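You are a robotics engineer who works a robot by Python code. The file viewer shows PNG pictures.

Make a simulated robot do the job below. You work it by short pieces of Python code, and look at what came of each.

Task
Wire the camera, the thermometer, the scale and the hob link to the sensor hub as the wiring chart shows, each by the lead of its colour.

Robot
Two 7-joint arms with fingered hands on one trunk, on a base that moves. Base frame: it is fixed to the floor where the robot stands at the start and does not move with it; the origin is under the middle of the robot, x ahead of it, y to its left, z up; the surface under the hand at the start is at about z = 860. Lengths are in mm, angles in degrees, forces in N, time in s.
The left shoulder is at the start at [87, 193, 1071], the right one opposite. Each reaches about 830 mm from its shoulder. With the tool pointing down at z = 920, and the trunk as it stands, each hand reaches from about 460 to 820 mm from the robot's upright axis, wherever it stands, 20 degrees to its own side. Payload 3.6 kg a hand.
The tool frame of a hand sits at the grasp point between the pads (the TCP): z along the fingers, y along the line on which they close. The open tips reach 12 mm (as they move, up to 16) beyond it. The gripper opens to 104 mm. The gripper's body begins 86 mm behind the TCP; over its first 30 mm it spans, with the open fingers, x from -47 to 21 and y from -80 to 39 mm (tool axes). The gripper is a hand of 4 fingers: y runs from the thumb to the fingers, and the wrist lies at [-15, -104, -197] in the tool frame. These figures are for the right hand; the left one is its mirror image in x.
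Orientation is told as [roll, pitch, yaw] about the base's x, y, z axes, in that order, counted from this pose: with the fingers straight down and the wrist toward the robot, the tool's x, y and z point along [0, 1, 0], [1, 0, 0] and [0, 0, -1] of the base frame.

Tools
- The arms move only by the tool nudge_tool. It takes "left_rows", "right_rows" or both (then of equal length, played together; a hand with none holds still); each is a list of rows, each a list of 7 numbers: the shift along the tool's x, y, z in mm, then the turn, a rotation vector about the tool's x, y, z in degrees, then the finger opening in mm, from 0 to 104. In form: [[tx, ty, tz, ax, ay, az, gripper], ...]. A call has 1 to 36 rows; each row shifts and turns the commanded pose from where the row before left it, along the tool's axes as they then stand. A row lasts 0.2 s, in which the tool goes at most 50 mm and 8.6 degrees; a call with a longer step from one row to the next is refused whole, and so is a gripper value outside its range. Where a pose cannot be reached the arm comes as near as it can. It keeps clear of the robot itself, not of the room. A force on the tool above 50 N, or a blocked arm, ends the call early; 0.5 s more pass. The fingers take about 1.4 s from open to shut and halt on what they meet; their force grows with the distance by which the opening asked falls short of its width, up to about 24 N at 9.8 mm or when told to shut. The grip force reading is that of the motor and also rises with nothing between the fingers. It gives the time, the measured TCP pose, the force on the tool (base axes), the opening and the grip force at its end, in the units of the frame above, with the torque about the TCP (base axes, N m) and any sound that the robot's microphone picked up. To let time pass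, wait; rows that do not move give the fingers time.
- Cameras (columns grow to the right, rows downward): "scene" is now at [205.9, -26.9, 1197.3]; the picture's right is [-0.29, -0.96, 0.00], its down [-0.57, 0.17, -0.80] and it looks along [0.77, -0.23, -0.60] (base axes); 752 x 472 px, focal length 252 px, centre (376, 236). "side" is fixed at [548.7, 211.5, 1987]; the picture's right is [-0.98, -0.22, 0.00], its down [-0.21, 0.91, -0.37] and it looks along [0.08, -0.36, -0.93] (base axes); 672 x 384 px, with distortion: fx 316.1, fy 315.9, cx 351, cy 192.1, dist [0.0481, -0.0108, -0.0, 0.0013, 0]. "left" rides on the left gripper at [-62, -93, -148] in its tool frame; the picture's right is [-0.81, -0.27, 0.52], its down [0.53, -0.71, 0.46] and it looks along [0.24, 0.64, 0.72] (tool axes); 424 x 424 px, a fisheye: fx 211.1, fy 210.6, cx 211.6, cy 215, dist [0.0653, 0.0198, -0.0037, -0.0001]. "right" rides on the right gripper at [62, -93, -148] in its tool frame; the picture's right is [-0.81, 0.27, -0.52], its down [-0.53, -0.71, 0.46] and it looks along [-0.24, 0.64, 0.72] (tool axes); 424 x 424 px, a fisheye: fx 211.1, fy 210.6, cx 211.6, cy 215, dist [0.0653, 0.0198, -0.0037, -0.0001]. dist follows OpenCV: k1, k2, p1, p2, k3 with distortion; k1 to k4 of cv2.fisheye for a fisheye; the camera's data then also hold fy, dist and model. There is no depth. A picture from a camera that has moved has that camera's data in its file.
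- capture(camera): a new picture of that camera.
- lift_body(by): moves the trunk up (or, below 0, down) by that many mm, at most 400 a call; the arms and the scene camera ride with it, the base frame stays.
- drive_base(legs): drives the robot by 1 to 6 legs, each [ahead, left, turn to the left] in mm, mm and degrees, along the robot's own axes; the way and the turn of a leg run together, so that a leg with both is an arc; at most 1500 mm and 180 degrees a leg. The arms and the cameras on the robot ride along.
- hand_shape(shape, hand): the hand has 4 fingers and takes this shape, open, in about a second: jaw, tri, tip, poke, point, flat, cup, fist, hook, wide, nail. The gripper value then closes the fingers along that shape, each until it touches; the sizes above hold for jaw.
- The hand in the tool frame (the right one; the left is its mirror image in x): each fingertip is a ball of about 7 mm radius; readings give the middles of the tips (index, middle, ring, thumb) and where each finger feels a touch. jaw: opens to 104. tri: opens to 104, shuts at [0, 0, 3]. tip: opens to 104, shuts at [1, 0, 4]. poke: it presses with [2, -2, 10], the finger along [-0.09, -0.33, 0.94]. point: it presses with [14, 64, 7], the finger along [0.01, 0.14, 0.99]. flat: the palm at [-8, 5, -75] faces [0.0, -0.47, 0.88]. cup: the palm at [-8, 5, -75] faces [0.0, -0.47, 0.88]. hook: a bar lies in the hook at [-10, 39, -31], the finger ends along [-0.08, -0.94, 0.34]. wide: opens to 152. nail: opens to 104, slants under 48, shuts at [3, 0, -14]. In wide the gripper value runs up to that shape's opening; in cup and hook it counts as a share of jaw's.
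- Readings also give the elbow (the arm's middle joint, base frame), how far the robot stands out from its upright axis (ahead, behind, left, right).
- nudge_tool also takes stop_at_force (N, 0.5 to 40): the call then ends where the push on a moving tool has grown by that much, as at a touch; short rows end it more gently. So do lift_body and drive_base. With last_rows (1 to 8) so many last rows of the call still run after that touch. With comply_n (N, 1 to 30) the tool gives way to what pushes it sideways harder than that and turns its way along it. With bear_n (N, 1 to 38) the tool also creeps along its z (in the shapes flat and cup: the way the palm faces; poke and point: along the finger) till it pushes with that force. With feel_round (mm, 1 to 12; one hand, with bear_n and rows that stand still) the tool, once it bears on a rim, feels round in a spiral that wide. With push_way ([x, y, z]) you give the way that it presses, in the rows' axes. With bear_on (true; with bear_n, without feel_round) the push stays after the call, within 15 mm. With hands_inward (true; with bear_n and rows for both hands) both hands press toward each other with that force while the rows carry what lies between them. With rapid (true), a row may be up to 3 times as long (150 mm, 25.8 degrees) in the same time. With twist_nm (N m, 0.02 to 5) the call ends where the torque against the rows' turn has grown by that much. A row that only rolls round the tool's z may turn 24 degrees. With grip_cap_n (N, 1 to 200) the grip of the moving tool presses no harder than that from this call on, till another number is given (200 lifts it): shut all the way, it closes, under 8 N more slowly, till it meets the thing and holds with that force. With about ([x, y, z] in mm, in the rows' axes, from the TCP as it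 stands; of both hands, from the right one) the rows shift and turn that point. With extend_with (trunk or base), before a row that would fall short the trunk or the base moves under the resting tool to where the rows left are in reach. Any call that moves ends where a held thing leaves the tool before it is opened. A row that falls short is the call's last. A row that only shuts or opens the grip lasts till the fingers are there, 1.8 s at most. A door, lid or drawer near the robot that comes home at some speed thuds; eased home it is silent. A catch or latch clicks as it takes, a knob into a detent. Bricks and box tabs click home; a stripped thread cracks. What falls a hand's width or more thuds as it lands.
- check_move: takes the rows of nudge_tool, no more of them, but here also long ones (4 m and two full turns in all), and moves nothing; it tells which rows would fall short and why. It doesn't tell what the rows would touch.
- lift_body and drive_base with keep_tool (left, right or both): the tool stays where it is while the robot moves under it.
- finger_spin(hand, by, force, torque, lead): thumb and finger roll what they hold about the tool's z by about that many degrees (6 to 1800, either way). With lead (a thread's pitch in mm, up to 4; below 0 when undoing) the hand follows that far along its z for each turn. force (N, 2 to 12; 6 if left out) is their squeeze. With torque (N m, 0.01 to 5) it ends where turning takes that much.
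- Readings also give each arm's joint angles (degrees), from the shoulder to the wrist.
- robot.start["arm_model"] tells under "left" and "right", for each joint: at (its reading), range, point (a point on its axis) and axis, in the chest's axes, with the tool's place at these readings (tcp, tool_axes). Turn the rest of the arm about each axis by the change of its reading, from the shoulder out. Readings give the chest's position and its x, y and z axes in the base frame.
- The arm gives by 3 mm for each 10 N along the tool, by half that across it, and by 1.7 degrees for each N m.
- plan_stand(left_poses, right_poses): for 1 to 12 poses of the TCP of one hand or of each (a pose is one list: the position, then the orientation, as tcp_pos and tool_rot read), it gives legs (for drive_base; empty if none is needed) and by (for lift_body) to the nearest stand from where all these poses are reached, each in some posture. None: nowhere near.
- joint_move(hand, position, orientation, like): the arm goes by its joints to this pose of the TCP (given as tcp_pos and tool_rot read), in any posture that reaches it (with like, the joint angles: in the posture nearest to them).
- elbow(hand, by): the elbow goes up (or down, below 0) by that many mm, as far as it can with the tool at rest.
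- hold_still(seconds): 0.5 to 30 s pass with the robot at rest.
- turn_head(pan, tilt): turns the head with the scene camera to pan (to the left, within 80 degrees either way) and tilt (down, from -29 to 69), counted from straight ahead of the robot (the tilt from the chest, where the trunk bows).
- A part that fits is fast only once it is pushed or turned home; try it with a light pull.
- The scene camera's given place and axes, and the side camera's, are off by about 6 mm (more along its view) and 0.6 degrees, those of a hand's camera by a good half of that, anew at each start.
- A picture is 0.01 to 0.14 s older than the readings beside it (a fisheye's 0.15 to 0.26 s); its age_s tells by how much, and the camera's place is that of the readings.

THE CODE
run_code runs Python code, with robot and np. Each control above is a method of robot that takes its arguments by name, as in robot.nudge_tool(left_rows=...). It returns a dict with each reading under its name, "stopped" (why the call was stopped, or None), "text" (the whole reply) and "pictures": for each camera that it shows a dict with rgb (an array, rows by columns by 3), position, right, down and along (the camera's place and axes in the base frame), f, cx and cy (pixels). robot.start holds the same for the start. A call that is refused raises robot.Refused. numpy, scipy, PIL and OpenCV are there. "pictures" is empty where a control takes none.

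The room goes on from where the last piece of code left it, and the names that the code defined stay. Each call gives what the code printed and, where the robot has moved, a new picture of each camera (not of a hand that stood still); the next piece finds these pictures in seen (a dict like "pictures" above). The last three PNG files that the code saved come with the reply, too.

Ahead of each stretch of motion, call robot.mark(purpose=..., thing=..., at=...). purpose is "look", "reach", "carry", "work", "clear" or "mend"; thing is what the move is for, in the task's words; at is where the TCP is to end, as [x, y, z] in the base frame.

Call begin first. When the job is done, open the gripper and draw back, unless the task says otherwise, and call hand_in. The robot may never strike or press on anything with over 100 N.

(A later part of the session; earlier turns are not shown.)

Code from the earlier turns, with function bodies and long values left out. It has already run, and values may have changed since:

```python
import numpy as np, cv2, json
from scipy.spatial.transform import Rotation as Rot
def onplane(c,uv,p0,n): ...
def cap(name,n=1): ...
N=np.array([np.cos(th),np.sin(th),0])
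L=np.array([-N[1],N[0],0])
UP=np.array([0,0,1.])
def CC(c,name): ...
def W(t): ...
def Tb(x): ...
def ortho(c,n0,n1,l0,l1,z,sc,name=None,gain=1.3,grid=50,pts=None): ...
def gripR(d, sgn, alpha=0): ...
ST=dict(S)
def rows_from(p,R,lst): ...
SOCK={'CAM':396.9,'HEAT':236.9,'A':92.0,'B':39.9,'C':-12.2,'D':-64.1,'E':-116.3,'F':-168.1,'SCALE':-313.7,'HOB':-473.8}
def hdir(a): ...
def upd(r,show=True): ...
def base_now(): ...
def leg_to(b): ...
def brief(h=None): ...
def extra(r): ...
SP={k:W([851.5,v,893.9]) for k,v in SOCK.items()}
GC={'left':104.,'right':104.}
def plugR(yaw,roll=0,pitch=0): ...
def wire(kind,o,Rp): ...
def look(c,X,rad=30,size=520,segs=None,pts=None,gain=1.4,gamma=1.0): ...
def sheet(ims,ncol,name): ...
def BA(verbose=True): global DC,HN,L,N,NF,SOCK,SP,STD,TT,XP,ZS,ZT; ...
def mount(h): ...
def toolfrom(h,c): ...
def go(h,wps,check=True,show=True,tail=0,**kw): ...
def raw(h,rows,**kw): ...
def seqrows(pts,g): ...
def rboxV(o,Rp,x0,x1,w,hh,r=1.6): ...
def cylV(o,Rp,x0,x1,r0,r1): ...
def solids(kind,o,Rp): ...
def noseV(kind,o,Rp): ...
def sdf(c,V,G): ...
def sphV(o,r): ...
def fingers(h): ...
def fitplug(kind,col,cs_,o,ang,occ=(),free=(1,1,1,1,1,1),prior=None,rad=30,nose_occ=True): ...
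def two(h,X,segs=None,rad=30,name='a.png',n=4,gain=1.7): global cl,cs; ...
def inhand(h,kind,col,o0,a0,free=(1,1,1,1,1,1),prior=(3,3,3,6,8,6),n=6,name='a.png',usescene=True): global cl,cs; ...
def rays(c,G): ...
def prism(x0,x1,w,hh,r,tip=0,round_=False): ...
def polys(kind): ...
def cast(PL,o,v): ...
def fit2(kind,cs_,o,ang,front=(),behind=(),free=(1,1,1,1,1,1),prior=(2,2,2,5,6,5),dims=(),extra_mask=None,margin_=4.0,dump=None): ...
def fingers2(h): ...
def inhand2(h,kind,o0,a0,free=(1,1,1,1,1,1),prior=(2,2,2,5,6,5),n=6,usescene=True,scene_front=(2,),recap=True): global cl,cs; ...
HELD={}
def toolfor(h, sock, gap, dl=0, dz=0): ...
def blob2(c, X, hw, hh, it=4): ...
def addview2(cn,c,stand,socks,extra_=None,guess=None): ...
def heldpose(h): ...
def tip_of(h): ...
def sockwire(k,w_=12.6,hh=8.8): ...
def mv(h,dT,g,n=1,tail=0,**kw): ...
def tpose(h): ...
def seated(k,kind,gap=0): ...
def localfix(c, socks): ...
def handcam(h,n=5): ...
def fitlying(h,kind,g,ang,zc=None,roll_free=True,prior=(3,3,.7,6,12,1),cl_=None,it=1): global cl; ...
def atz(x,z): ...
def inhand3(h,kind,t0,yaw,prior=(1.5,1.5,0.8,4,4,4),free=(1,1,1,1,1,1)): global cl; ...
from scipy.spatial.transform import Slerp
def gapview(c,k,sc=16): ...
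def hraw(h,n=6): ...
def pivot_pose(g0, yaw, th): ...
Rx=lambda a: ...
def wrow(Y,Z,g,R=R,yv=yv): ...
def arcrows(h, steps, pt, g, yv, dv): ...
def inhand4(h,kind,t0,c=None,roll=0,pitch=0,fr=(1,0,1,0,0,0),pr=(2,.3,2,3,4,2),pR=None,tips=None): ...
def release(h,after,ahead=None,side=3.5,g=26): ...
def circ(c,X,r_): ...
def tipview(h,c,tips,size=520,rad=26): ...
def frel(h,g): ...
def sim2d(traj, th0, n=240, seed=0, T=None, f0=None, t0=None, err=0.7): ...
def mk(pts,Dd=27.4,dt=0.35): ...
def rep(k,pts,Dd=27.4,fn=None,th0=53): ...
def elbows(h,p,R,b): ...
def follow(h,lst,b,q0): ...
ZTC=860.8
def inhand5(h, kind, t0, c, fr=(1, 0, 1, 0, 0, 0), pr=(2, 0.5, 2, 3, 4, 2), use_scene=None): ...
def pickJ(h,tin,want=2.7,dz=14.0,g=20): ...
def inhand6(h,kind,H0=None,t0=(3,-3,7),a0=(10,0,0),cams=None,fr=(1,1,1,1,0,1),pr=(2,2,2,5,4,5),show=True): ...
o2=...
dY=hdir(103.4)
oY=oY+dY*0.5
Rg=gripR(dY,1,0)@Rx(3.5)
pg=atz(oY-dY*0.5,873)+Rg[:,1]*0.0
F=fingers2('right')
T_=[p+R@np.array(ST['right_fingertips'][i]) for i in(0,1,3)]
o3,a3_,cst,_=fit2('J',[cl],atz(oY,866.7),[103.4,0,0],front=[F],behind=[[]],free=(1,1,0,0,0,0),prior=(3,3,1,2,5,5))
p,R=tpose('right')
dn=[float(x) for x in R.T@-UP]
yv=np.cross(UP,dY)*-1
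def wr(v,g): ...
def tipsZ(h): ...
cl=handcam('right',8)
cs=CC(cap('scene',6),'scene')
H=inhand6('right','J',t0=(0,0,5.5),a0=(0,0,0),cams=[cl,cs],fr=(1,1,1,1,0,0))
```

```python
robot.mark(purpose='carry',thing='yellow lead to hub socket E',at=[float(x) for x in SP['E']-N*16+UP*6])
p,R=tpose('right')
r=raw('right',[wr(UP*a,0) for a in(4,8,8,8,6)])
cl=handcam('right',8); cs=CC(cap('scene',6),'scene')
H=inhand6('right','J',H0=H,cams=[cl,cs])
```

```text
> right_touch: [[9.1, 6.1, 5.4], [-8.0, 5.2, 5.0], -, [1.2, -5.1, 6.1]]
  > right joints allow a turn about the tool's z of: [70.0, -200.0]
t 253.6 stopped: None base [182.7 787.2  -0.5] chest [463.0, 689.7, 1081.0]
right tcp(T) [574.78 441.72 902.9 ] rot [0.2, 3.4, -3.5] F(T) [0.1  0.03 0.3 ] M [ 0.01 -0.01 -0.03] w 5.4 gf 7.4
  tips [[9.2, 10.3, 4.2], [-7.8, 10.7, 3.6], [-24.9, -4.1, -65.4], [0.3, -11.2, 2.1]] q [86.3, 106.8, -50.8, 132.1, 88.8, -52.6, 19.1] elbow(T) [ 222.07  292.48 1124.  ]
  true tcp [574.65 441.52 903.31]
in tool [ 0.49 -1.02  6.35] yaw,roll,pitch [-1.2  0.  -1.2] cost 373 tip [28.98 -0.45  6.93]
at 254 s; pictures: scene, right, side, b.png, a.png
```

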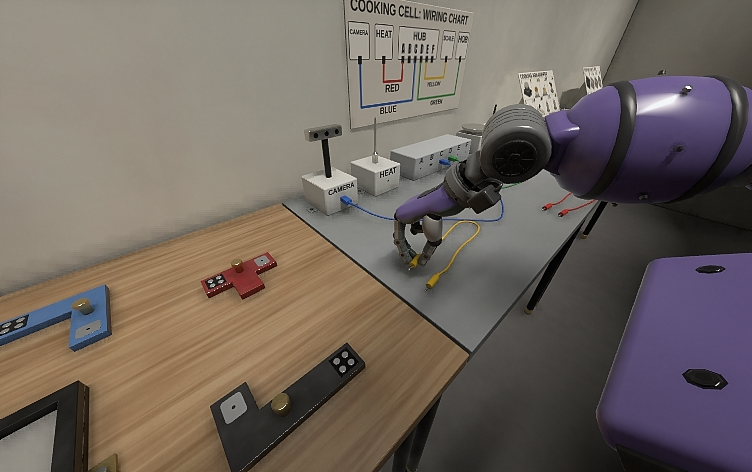

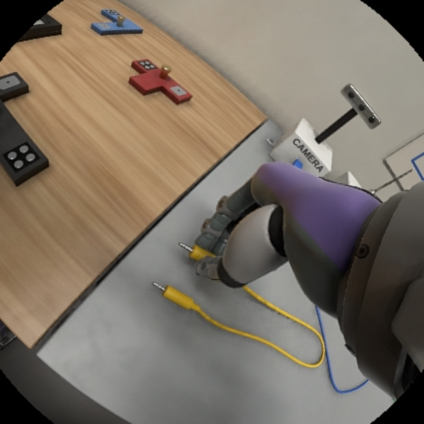

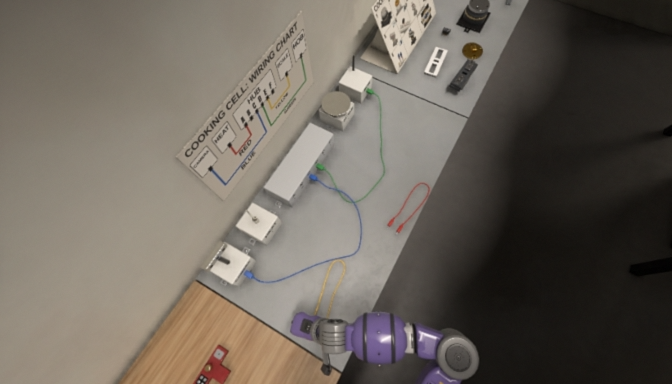

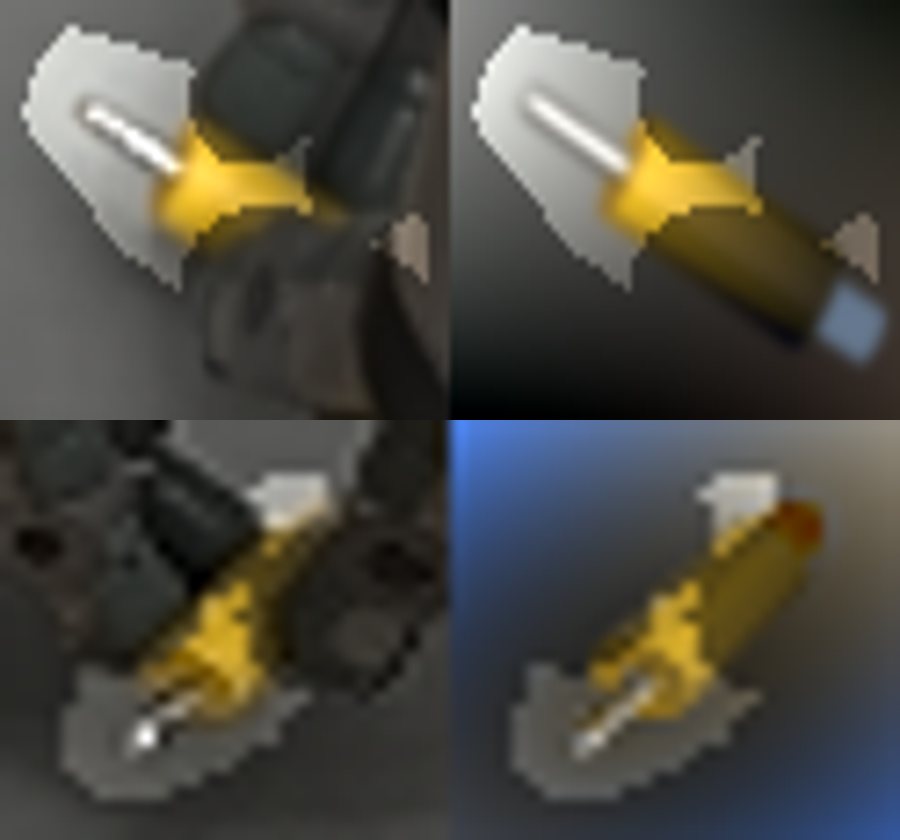

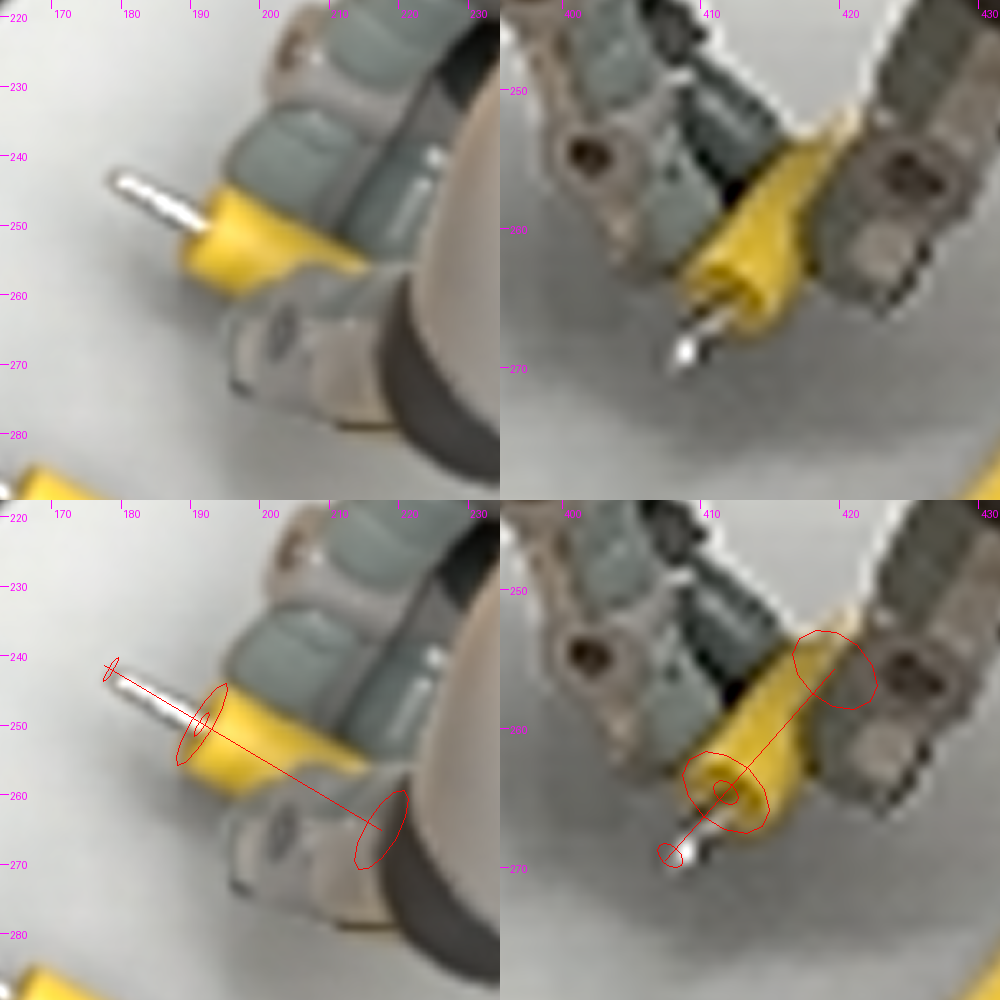

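```python
b=base_now()
r=go('right',[(W([640,415,935]),gripR(hdir(65),1,5),0),(W([740,b[1]-402,935]),gripR(hdir(12),1,10),0)],blend=14,v=36,w=6.5)
if r and ST['stopped'] is None and ST['right_width']>3:
    r=upd(robot.drive_base(legs=[leg_to((182,SOCK['E']+402,0))]),False); extra(r); brief('right')
    sd=CC(cap('side',8),'side'); ortho(sd,420,900,-350,520,ZTC+3,1.6,'a.png',gain=1.4)
```

```text
> right_touch: [[9.0, 6.2, 5.8], [-8.0, 5.9, 5.0], -, [1.4, -4.9, 5.4]]
  > right joints allow a turn about the tool's z of: [100.0, -190.0]
t 257.3 stopped: None base [182.7 787.2  -0.5] chest [463.2, 689.7, 1080.8]
right tcp(T) [741.83 385.91 935.3 ] rot [9.8, -0.3, -94.1] F(T) [ 0.46 -0.49  0.5 ] M [-0.04  0.02  0.  ] w 5.4 gf 7.4
  tips [[9.2, 10.3, 4.2], [-7.8, 10.7, 3.6], [-24.9, -4.1, -65.4], [0.7, -11.4, 3.0]] q [100.2, 58.0, -46.8, 101.1, 38.7, -115.5, 98.6] elbow(T) [ 437.47  348.99 1013.7 ]
  true tcp [741.58 385.82 935.22] err [1.58 0.63 0.22] rot err [-0.34  0.1   0.3 ]
  > right_touch: [[9.0, 4.1, 5.1], [-9.2, 5.6, 4.9], -, [0.3, -4.8, 4.5]]
t 262.0 stopped: None base [183.3 289.9   0.3] chest [323.7, 209.9, 1080.7]
right tcp(T) [ 744.01 -109.63  934.5 ] rot [9.9, -0.3, -93.4] F(T) [ 0.51  0.05 -0.6 ] M [-0.03  0.    0.03] w 6.6 gf 7.9
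  tips [[9.2, 10.3, 4.2], [-8.9, 10.7, 4.3], [-24.9, -4.1, -65.4], [0.8, -10.9, 3.4]] q [100.2, 58.0, -46.7, 101.2, 38.7, -115.3, 98.6] elbow(T) [ 445.3  -149.79 1014.2 ]
at 262 s; pictures: scene, right, left, side, a.png
```

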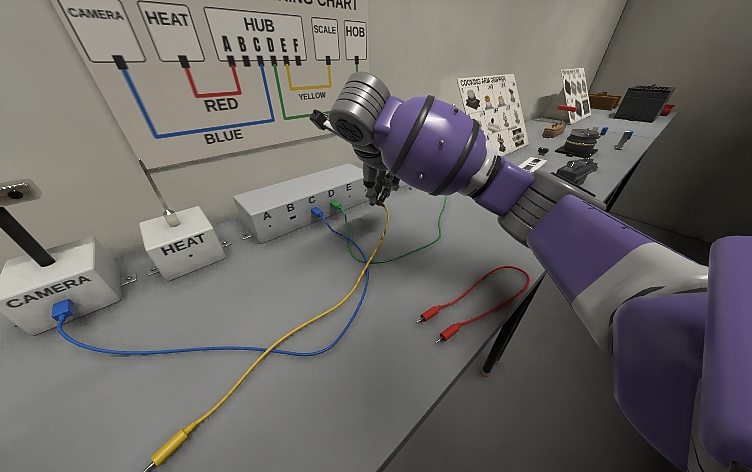

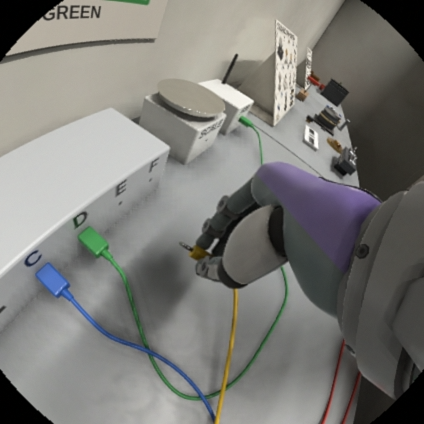

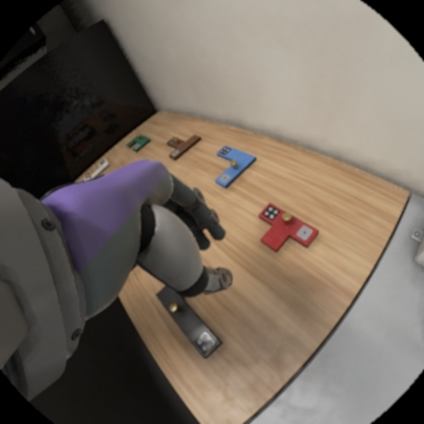

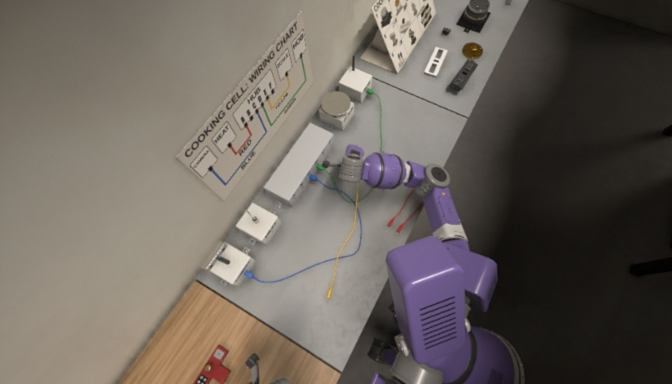

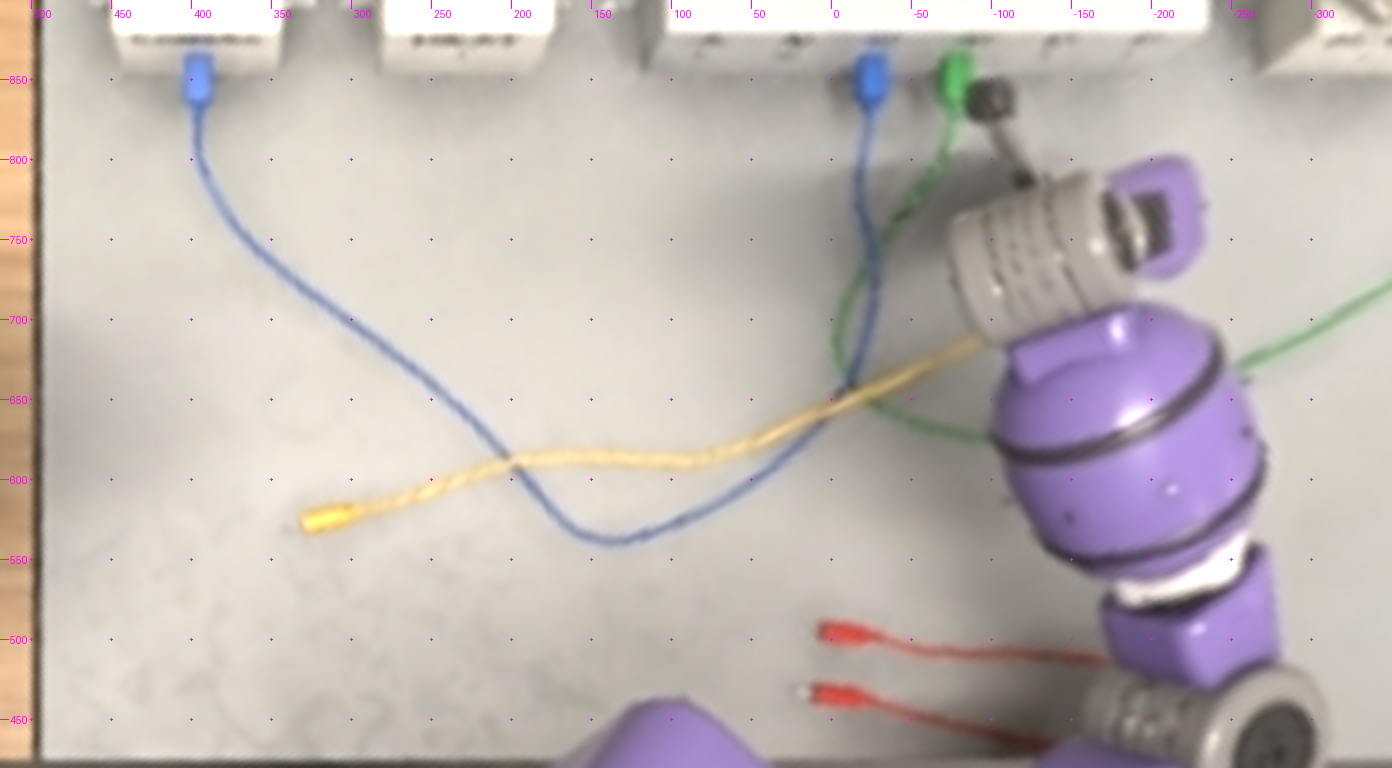

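```python
r16=hraw('right',10); s16=cap('scene',6)
addview2('right',r16,6,['E','F','SCALE']); addview2('scene',s16,6,['HEAT','A','B'])
BA()
cl=CC(r16,'right'); cs=CC(s16,'scene')
for k in['E','F']:
    b_=np.array(blob2(cl,SP[k],7,8.5)); print(k,Tb(onplane(cl,b_,SP[k],N)-SP[k]))
for k in['HEAT','A','B']:
    b_=np.array(blob2(cs,SP[k],7 if k!='B' else 11,8.5)); print(k,Tb(onplane(cs,b_,SP[k],N)-SP[k]))
H0=H; H=inhand6('right','J',H0=H,cams=[cl,cs],show=False)
Hc=inhand6('right','J',H0=H0,cams=[cl],show=False,pr=(2,.3,1,2,4,2))
p,R=tpose('right'); T_=[p+R@np.array(ST['right_fingertips'][i]) for i in(0,1,3)]
def sockc(k,r_=2.0):
    P=[SP[k]+r_*(np.cos(a)*L+np.sin(a)*UP) for a in np.radians(np.arange(0,361,30))]; return [(P[i],P[i+1]) for i in range(12)]
sheet([look(c,p+R@H[0]+R@H[1][:,0]*8,size=480,rad=30,gain=1.6,gamma=0.8,segs=sg) for sg in [None,wire('J',p+R@H[0],R@H[1])] for c in [cl,cs]]+[look(c,SP['E'],size=480,rad=25,gain=1.3,segs=sockc('E')) for c in[cl,cs]],2,'a.png')
```

```text
E [0.09 0.22] F [0.22 0.01] SCALE [ 0.02 -0.03] 
HEAT [ 0.28 -0.16] A [ 0.24 -0.14] B [ 0.25 -0.16] 
rms 0.5346846690110457 zs,zt,ztable,head,nface [895.67 932.57 861.34 -16.4  854.18]
{'CAM': 393.8, 'HEAT': 234.3, 'A': 89.7, 'B': 37.9, 'C': -14.0, 'D': -65.9, 'E': -117.9, 'F': -169.8, 'SCALE': -314.7, 'HOB': -474.7}
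[[ 4.87 -0.1  19.06  0.45  0.02 -0.08]
 [-0.14 -1.57  2.1   0.25  0.06  0.14]
 [-0.86  0.8   2.46 -0.05 -0.18  0.11]
 [ 0.88  0.26 -0.92  0.26  0.18  0.05]]
view noise [0.83 0.92 0.66 0.16 0.03 0.1 ] stands [-0.05 -0.05 -0.02 -0.32 -0.2   0.01  0.07 -0.62 -0.01  0.03  0.57  0.    0.    0.12  0.    0.13  0.08  0.01  0.07  0.07  0.  ]
E [-0.   -0.08 -0.27]
F [ 0.   -0.37 -0.21]
HEAT [ 0.   -0.36  0.05]
A [-0.   -0.42  0.08]
B [ 0.   -0.48  0.16]
in tool [ 0.42 -1.47  5.7 ] yaw,roll,pitch [-1.4  0.   0.3] cost 225 tip [28.92 -0.78  5.55]
in tool [ 0.1  -0.97  6.67] yaw,roll,pitch [-1.3  0.  -0.2] cost 216 tip [28.59 -0.32  6.79]
at 262 s; pictures: b.png, a.png
```

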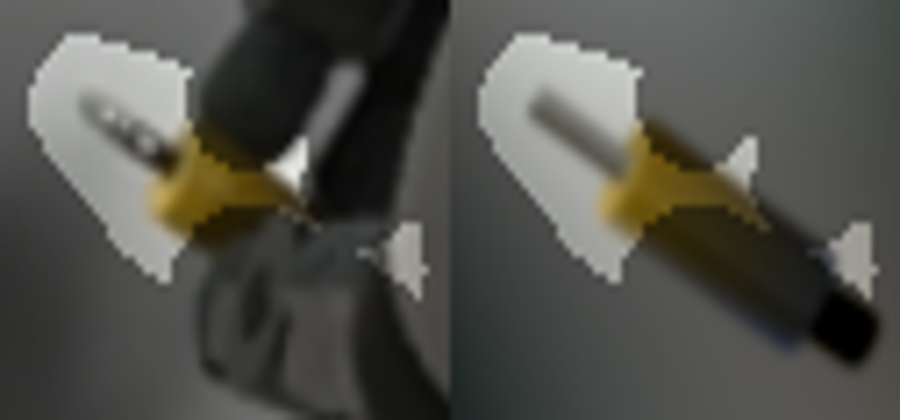

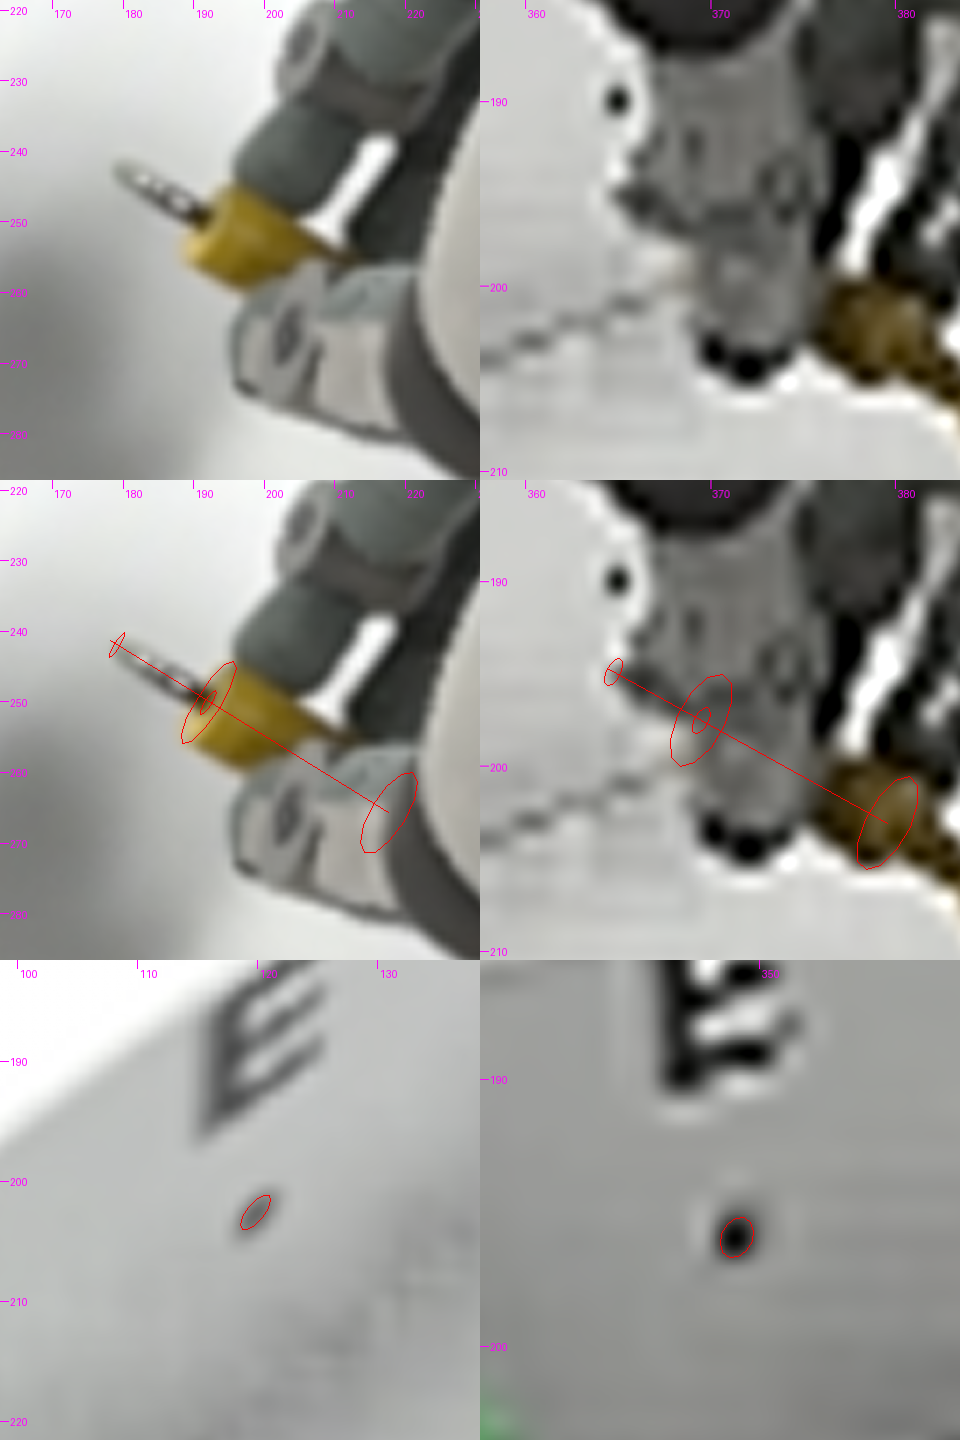

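```python
HELD['right']=((H[0]+Hc[0])/2,Rot.from_matrix(np.array([H[1],Hc[1]])).mean().as_matrix(),'J')
def approachJ(k,dl=0,dz=0,gap=4):
    p1,R1=toolfor('right',k,26,dl=dl,dz=dz+1.5); p2,R2=toolfor('right',k,gap,dl=dl,dz=dz)
    r=go('right',[(p1,R1,0),(p2,R2,0)],v=26,blend=6,tail=1)
    if r: lookJ(k)
    return r
def lookJ(k):
    global cs,cl
    print('tip',Tb(tip_of('right')-SP[k])); o,Rp,kind=heldpose('right')
    cs=CC(cap('scene',10),'scene'); cl=handcam('right',6)
    sheet([look(c,SP[k]-N*10,size=560,rad=26,gain=g_,gamma=0.8,segs=sg) for sg in [None,sockc(k)+wire(kind,o,Rp)] for c,g_ in [(cl,1.4),(cs,1.9)]],2,'a.png')
r=approachJ('E',dl=-0.3,dz=-0.1)
```

```text
> right_touch: [[8.8, 5.4, 4.9], [-8.9, 6.0, 5.6], -, [0.6, -5.1, 5.3]]
  > right joints allow a turn about the tool's z of: [20.0, -140.0]
t 263.7 stopped: None base [183.3 290.1   0.3] chest [323.8, 209.1, 1077.6]
right tcp(T) [ 822.2  -119.49  902.4 ] rot [0.1, 0.1, -104.8] F(T) [-0.21 -0.69 -1.1 ] M [-0.01  0.02 -0.01] w 4.9 gf 7.8
  tips [[9.2, 10.3, 4.2], [-9.0, 10.2, 3.9], [-24.9, -4.1, -65.4], [-0.6, -9.4, 2.6]] q [114.9, 38.9, -62.7, 60.4, 34.3, -111.1, 94.2] elbow(T) [ 529.92  -73.87 1038.6 ]
  true tcp [ 822.21 -119.79  902.41] err [ 0.76 -0.36  0.65] rot err [ 0.07 -0.17  0.17]
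tip [-3.23 -0.57  0.63]
at 264 s; pictures: scene, right, side, a.png
```

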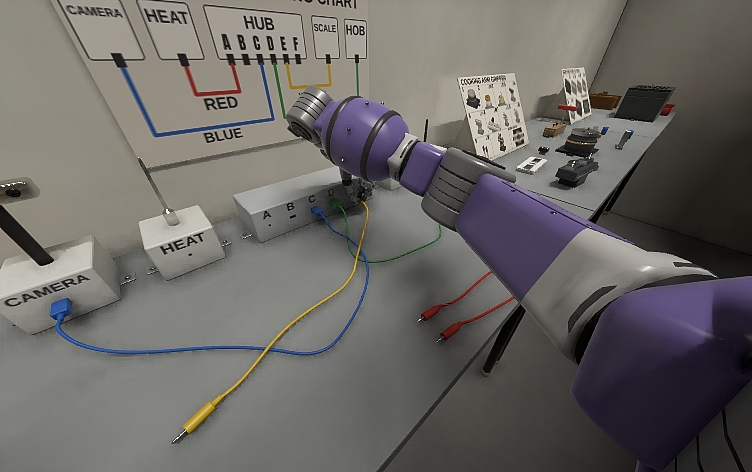

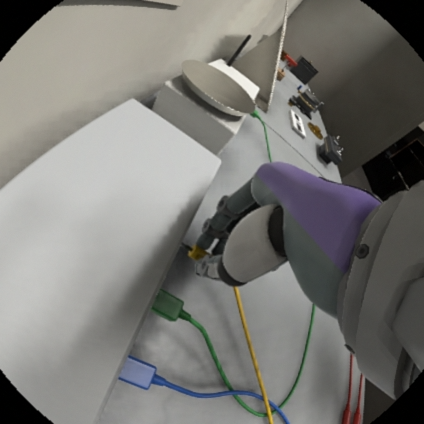

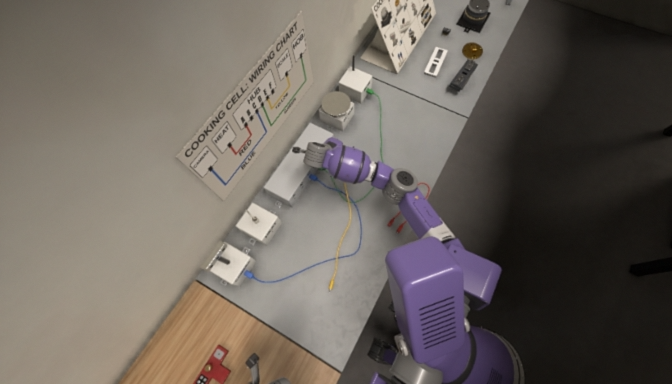

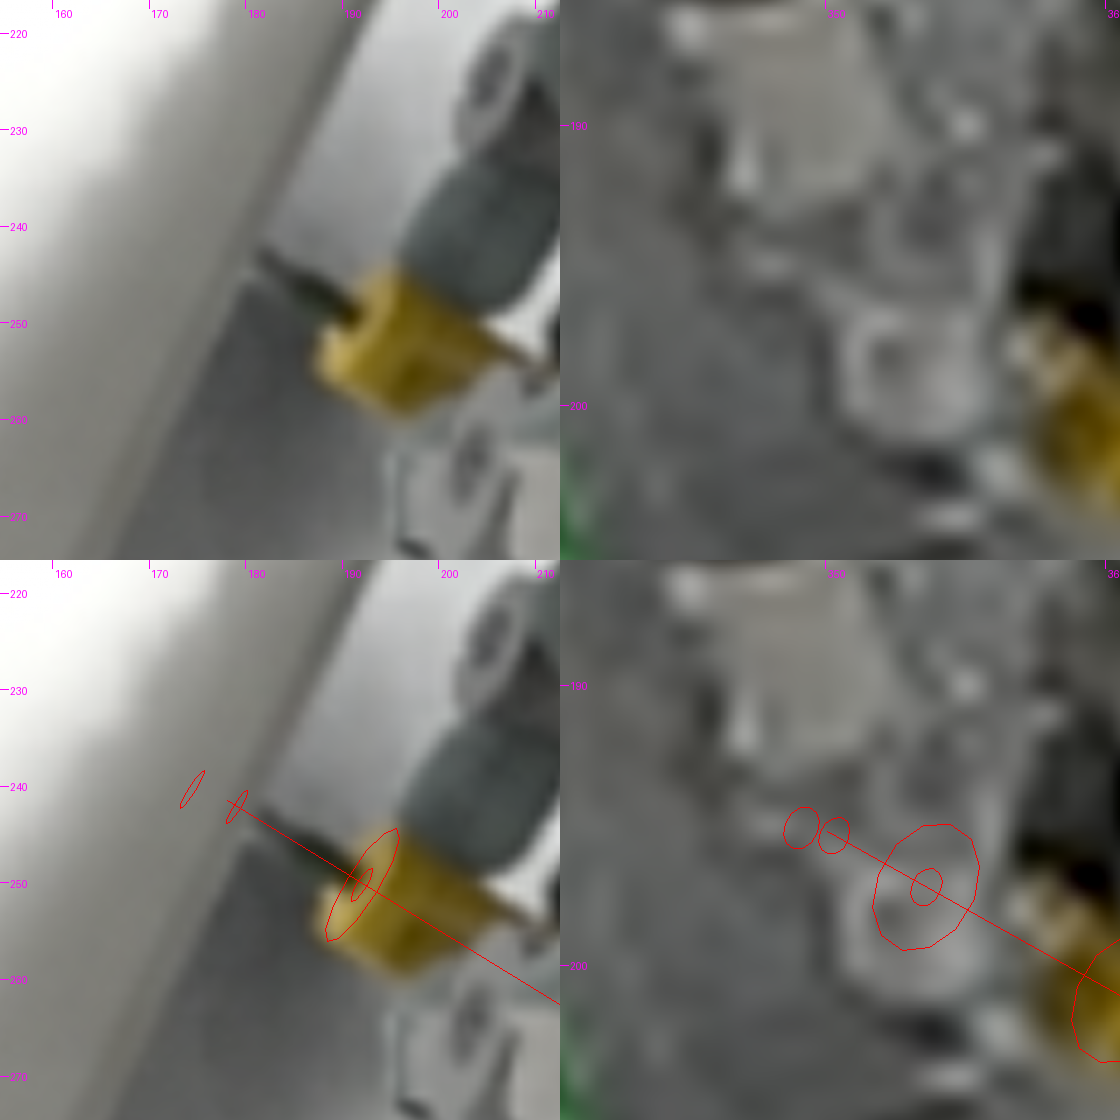

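```python
robot.mark(purpose='work',thing='yellow plug into hub socket E',at=[float(x) for x in toolfor('right','E',-14.5)[0]])
def pushJ(k,dl=0,dz=0,F=4.5,n=6):
    e=Tb(tip_of('right')-SP[k]); p,R=tpose('right'); cor=L*(dl-e[1])*0.8+UP*(dz-e[2])*0.8
    r=raw('right',[[float(x) for x in R.T@(N*0.5+cor)]+[0,0,0,0]]+[[0]*7]*n,bear_n=F,push_way=[float(x) for x in R.T@N])
    print('tip',Tb(tip_of('right')-SP[k]),'tcp',Tb(tpose('right')[0]-SP[k])); return r
r=pushJ('E',dl=-0.3,dz=-0.1); lookJ('E')
```

```text
> left_mean force: [-0.08, -0.04, -0.27]
  > right_mean force: [0.11, 0.09, -0.27]
  > right_touch: [[8.9, 4.5, 5.0], [-8.8, 6.2, 5.7], -, [1.2, -4.8, 5.3]]
  > right joints allow a turn about the tool's z of: [20.0, -140.0]
t 265.3 stopped: None base [183.3 290.1   0.3] chest [323.8, 209.1, 1077.6]
right tcp(T) [ 828.75 -119.44  902.5 ] rot [0.1, 0.1, -104.8] F(T) [-0.82 -0.03  0.5 ] M [-0.03 -0.04  0.  ] w 4.9 gf 7.3
  tips [[9.2, 10.3, 4.2], [-9.0, 10.2, 3.9], [-24.9, -4.1, -65.4], [-0.6, -9.4, 2.6]] q [115.5, 37.4, -62.9, 57.4, 33.7, -109.9, 93.4] elbow(T) [ 530.1   -66.31 1036.2 ]
  true tcp [ 828.77 -119.    902.08]
tip [3.32 0.24 0.29] tcp [-25.41  -1.1    6.4 ]
tip [3.32 0.24 0.29]
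at 265 s; pictures: scene, right, side, a.png
```

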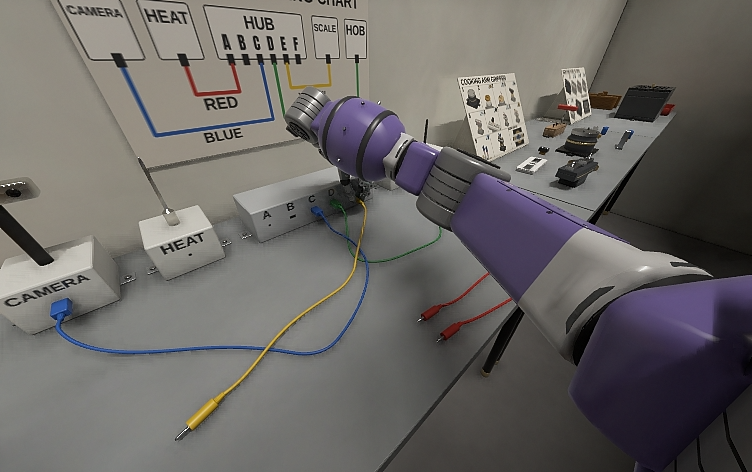

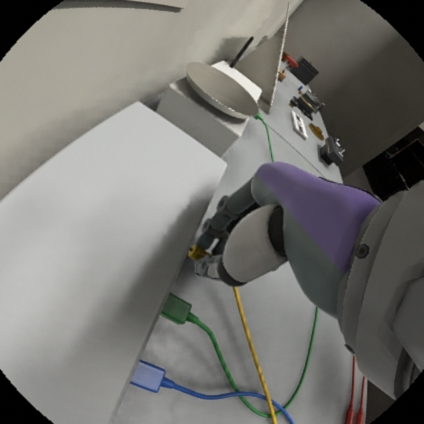

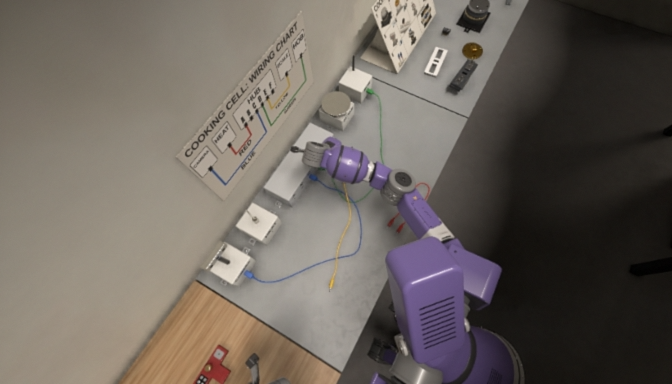

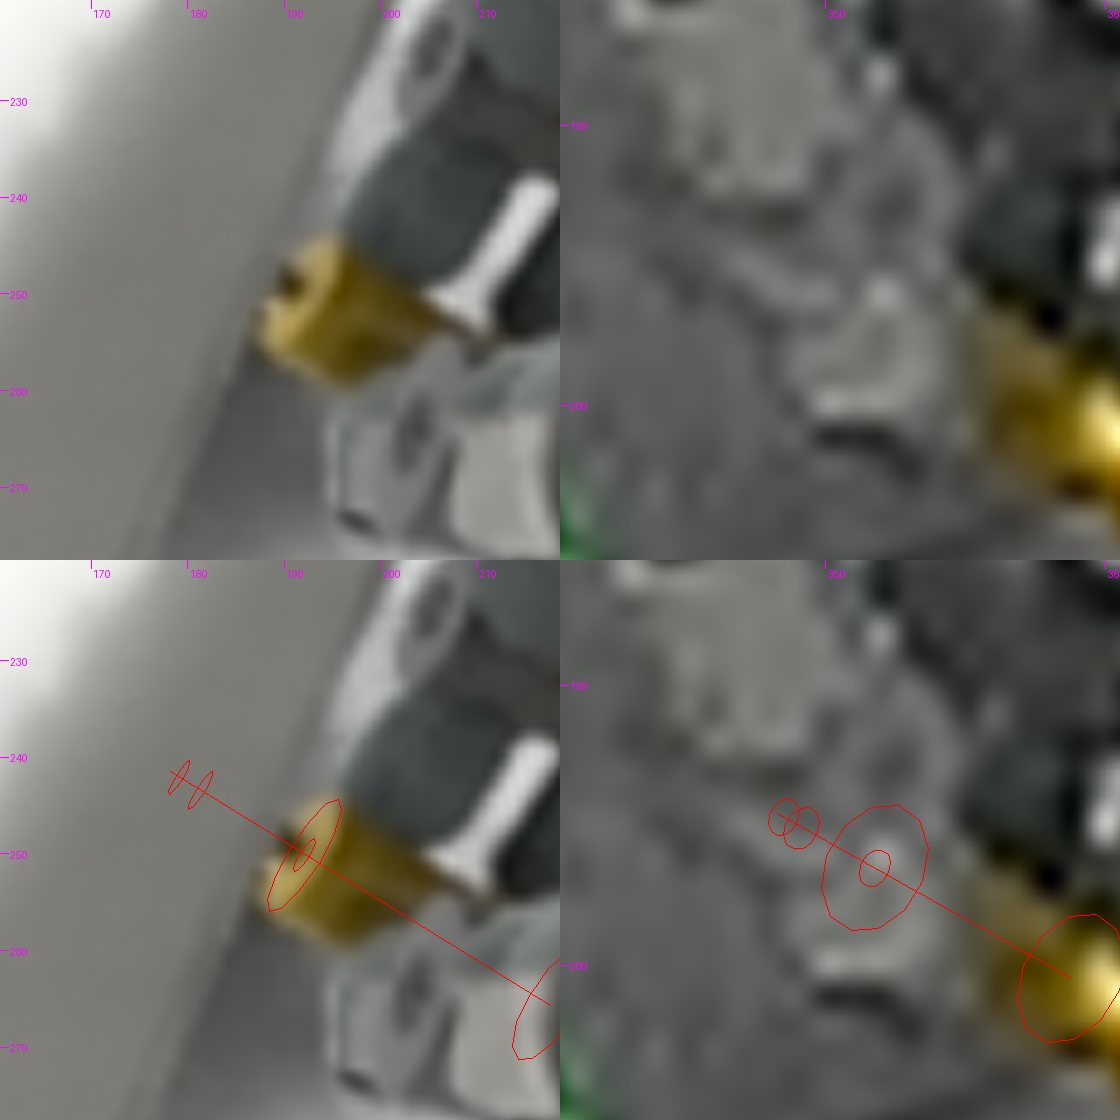

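```python
p,R=tpose('right')
r=raw('right',[[float(x) for x in R.T@(N*0.8+L*0.15)]+[0,0,0,0]]*4+[[0]*7]*3,bear_n=7,push_way=[float(x) for x in R.T@N])
lookJ('E')
```

```text
> left_mean force: [0.19, 0.04, -0.13]
  > right_mean force: [-2.51, -0.59, 2.58]
  > right_touch: [[8.1, 3.7, 7.0], -, -, [1.0, -1.0, 6.0]]
  > right joints allow a turn about the tool's z of: [20.0, -140.0]
t 267.1 stopped: None base [183.3 290.1   0.3] chest [323.4, 209.1, 1077.7]
right tcp(T) [ 835.15 -119.22  903.4 ] rot [0.3, -0.1, -105.0] F(T) [-2.82 -1.77  1.9 ] M [-0.01  0.01 -0.06] w 3.1 gf 4.9
  tips [[9.7, 8.3, 2.9], [-9.2, 7.5, 2.8], [-25.1, -5.3, -61.8], [-0.1, -3.0, 1.1]] q [116.3, 35.7, -63.2, 53.9, 33.0, -108.6, 92.4] elbow(T) [ 537.48  -59.86 1041.1 ]
  true tcp [ 835.39 -119.5   903.24]
tip [ 9.96 -0.39  1.51]
at 267 s; pictures: scene, right, side, a.png
```

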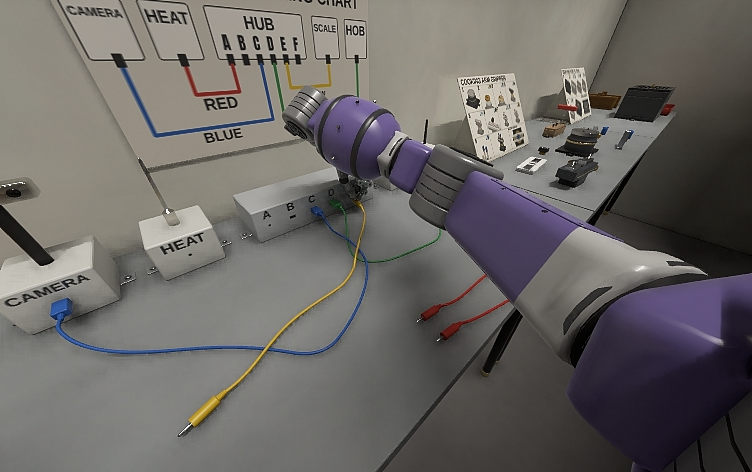

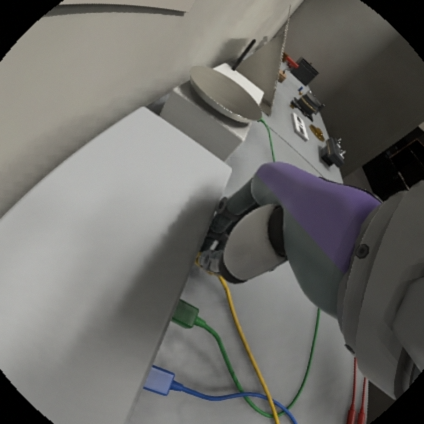

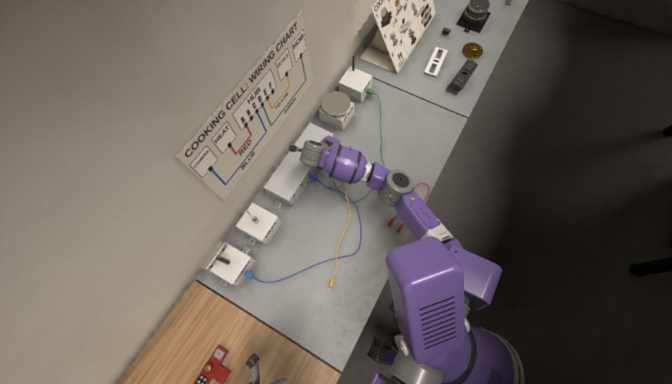

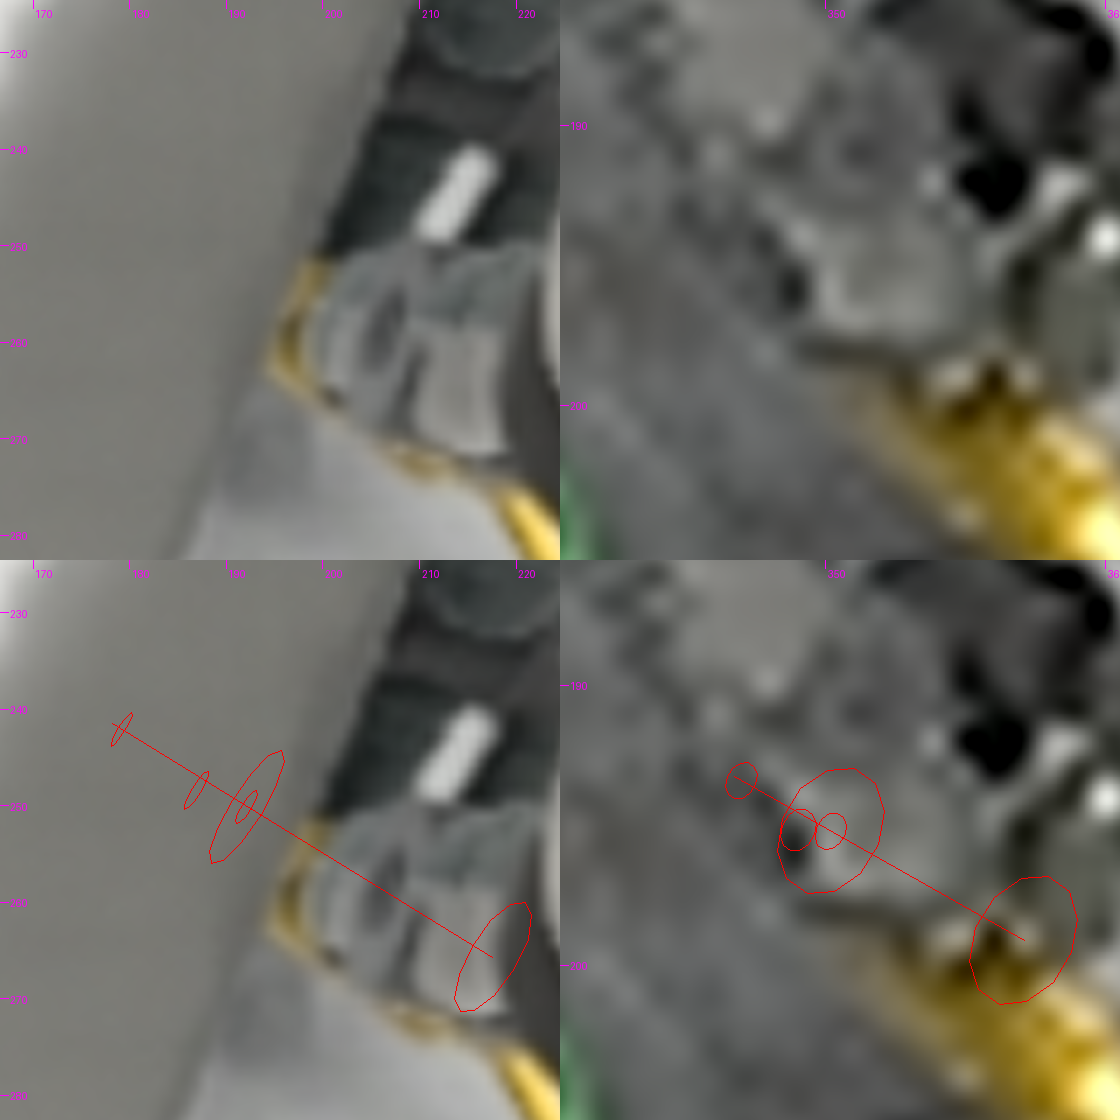

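```python
p,R=tpose('right')
robot.mark(purpose='mend',thing='yellow plug in hub socket E',at=[float(x) for x in SP['E']-N*25])
pc=p+N*1.3-UP*0.6+L*0.8
Rg=gripR(N,1,17); pg=SP['E']-N*29+UP*6+L*0.5
sl=Slerp([0,1],Rot.from_matrix(np.array([R,Rg]))); p0=p+N*0.3+L*0.8
lst=[(p0,R,23),(p0-N*0.8,R,23)]+[((p0-N*0.8)*(1-s_)+pg*s_,sl(s_).as_matrix(),23) for s_ in [0.2,0.5,0.8,1.0]]
r=raw('right',rows_from(pc,R,lst))
cl=handcam('right',8); cs=CC(cap('scene',8),'scene')
Rp=plugR(0,0,15); o=SP['E']-Rp[:,0]*(14+14.5-3.5)
sheet([look(c,SP['E']-N*20-UP*8,size=560,rad=40,gain=g_,gamma=0.8,segs=sg) for sg in [None,sockc('E')+wire('J',o,Rp)] for c,g_ in [(cl,1.4),(cs,1.7)]],2,'a.png')
```

```text
> right joints allow a turn about the tool's z of: [60.0, -170.0]
t 268.8 stopped: None base [183.3 290.1   0.3] chest [323.8, 209.1, 1077.6]
right tcp(T) [ 823.34 -116.97  901.1 ] rot [16.9, 0.0, -106.6] F(T) [ 0.69 -0.21 -0.5 ] M [-0.01  0.02  0.03] w 24.1 gf 0.1
  tips [[9.8, 17.5, 4.0], [-8.6, 19.0, 3.0], [-25.5, -7.1, -55.4], [-0.2, -20.2, 3.2]] q [106.4, 47.5, -56.9, 79.9, 32.1, -106.4, 110.2] elbow(T) [ 493.86 -112.83 1010.4 ]
  true tcp [ 824.53 -117.46  901.48]
at 269 s; pictures: scene, right, side, a.png
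```

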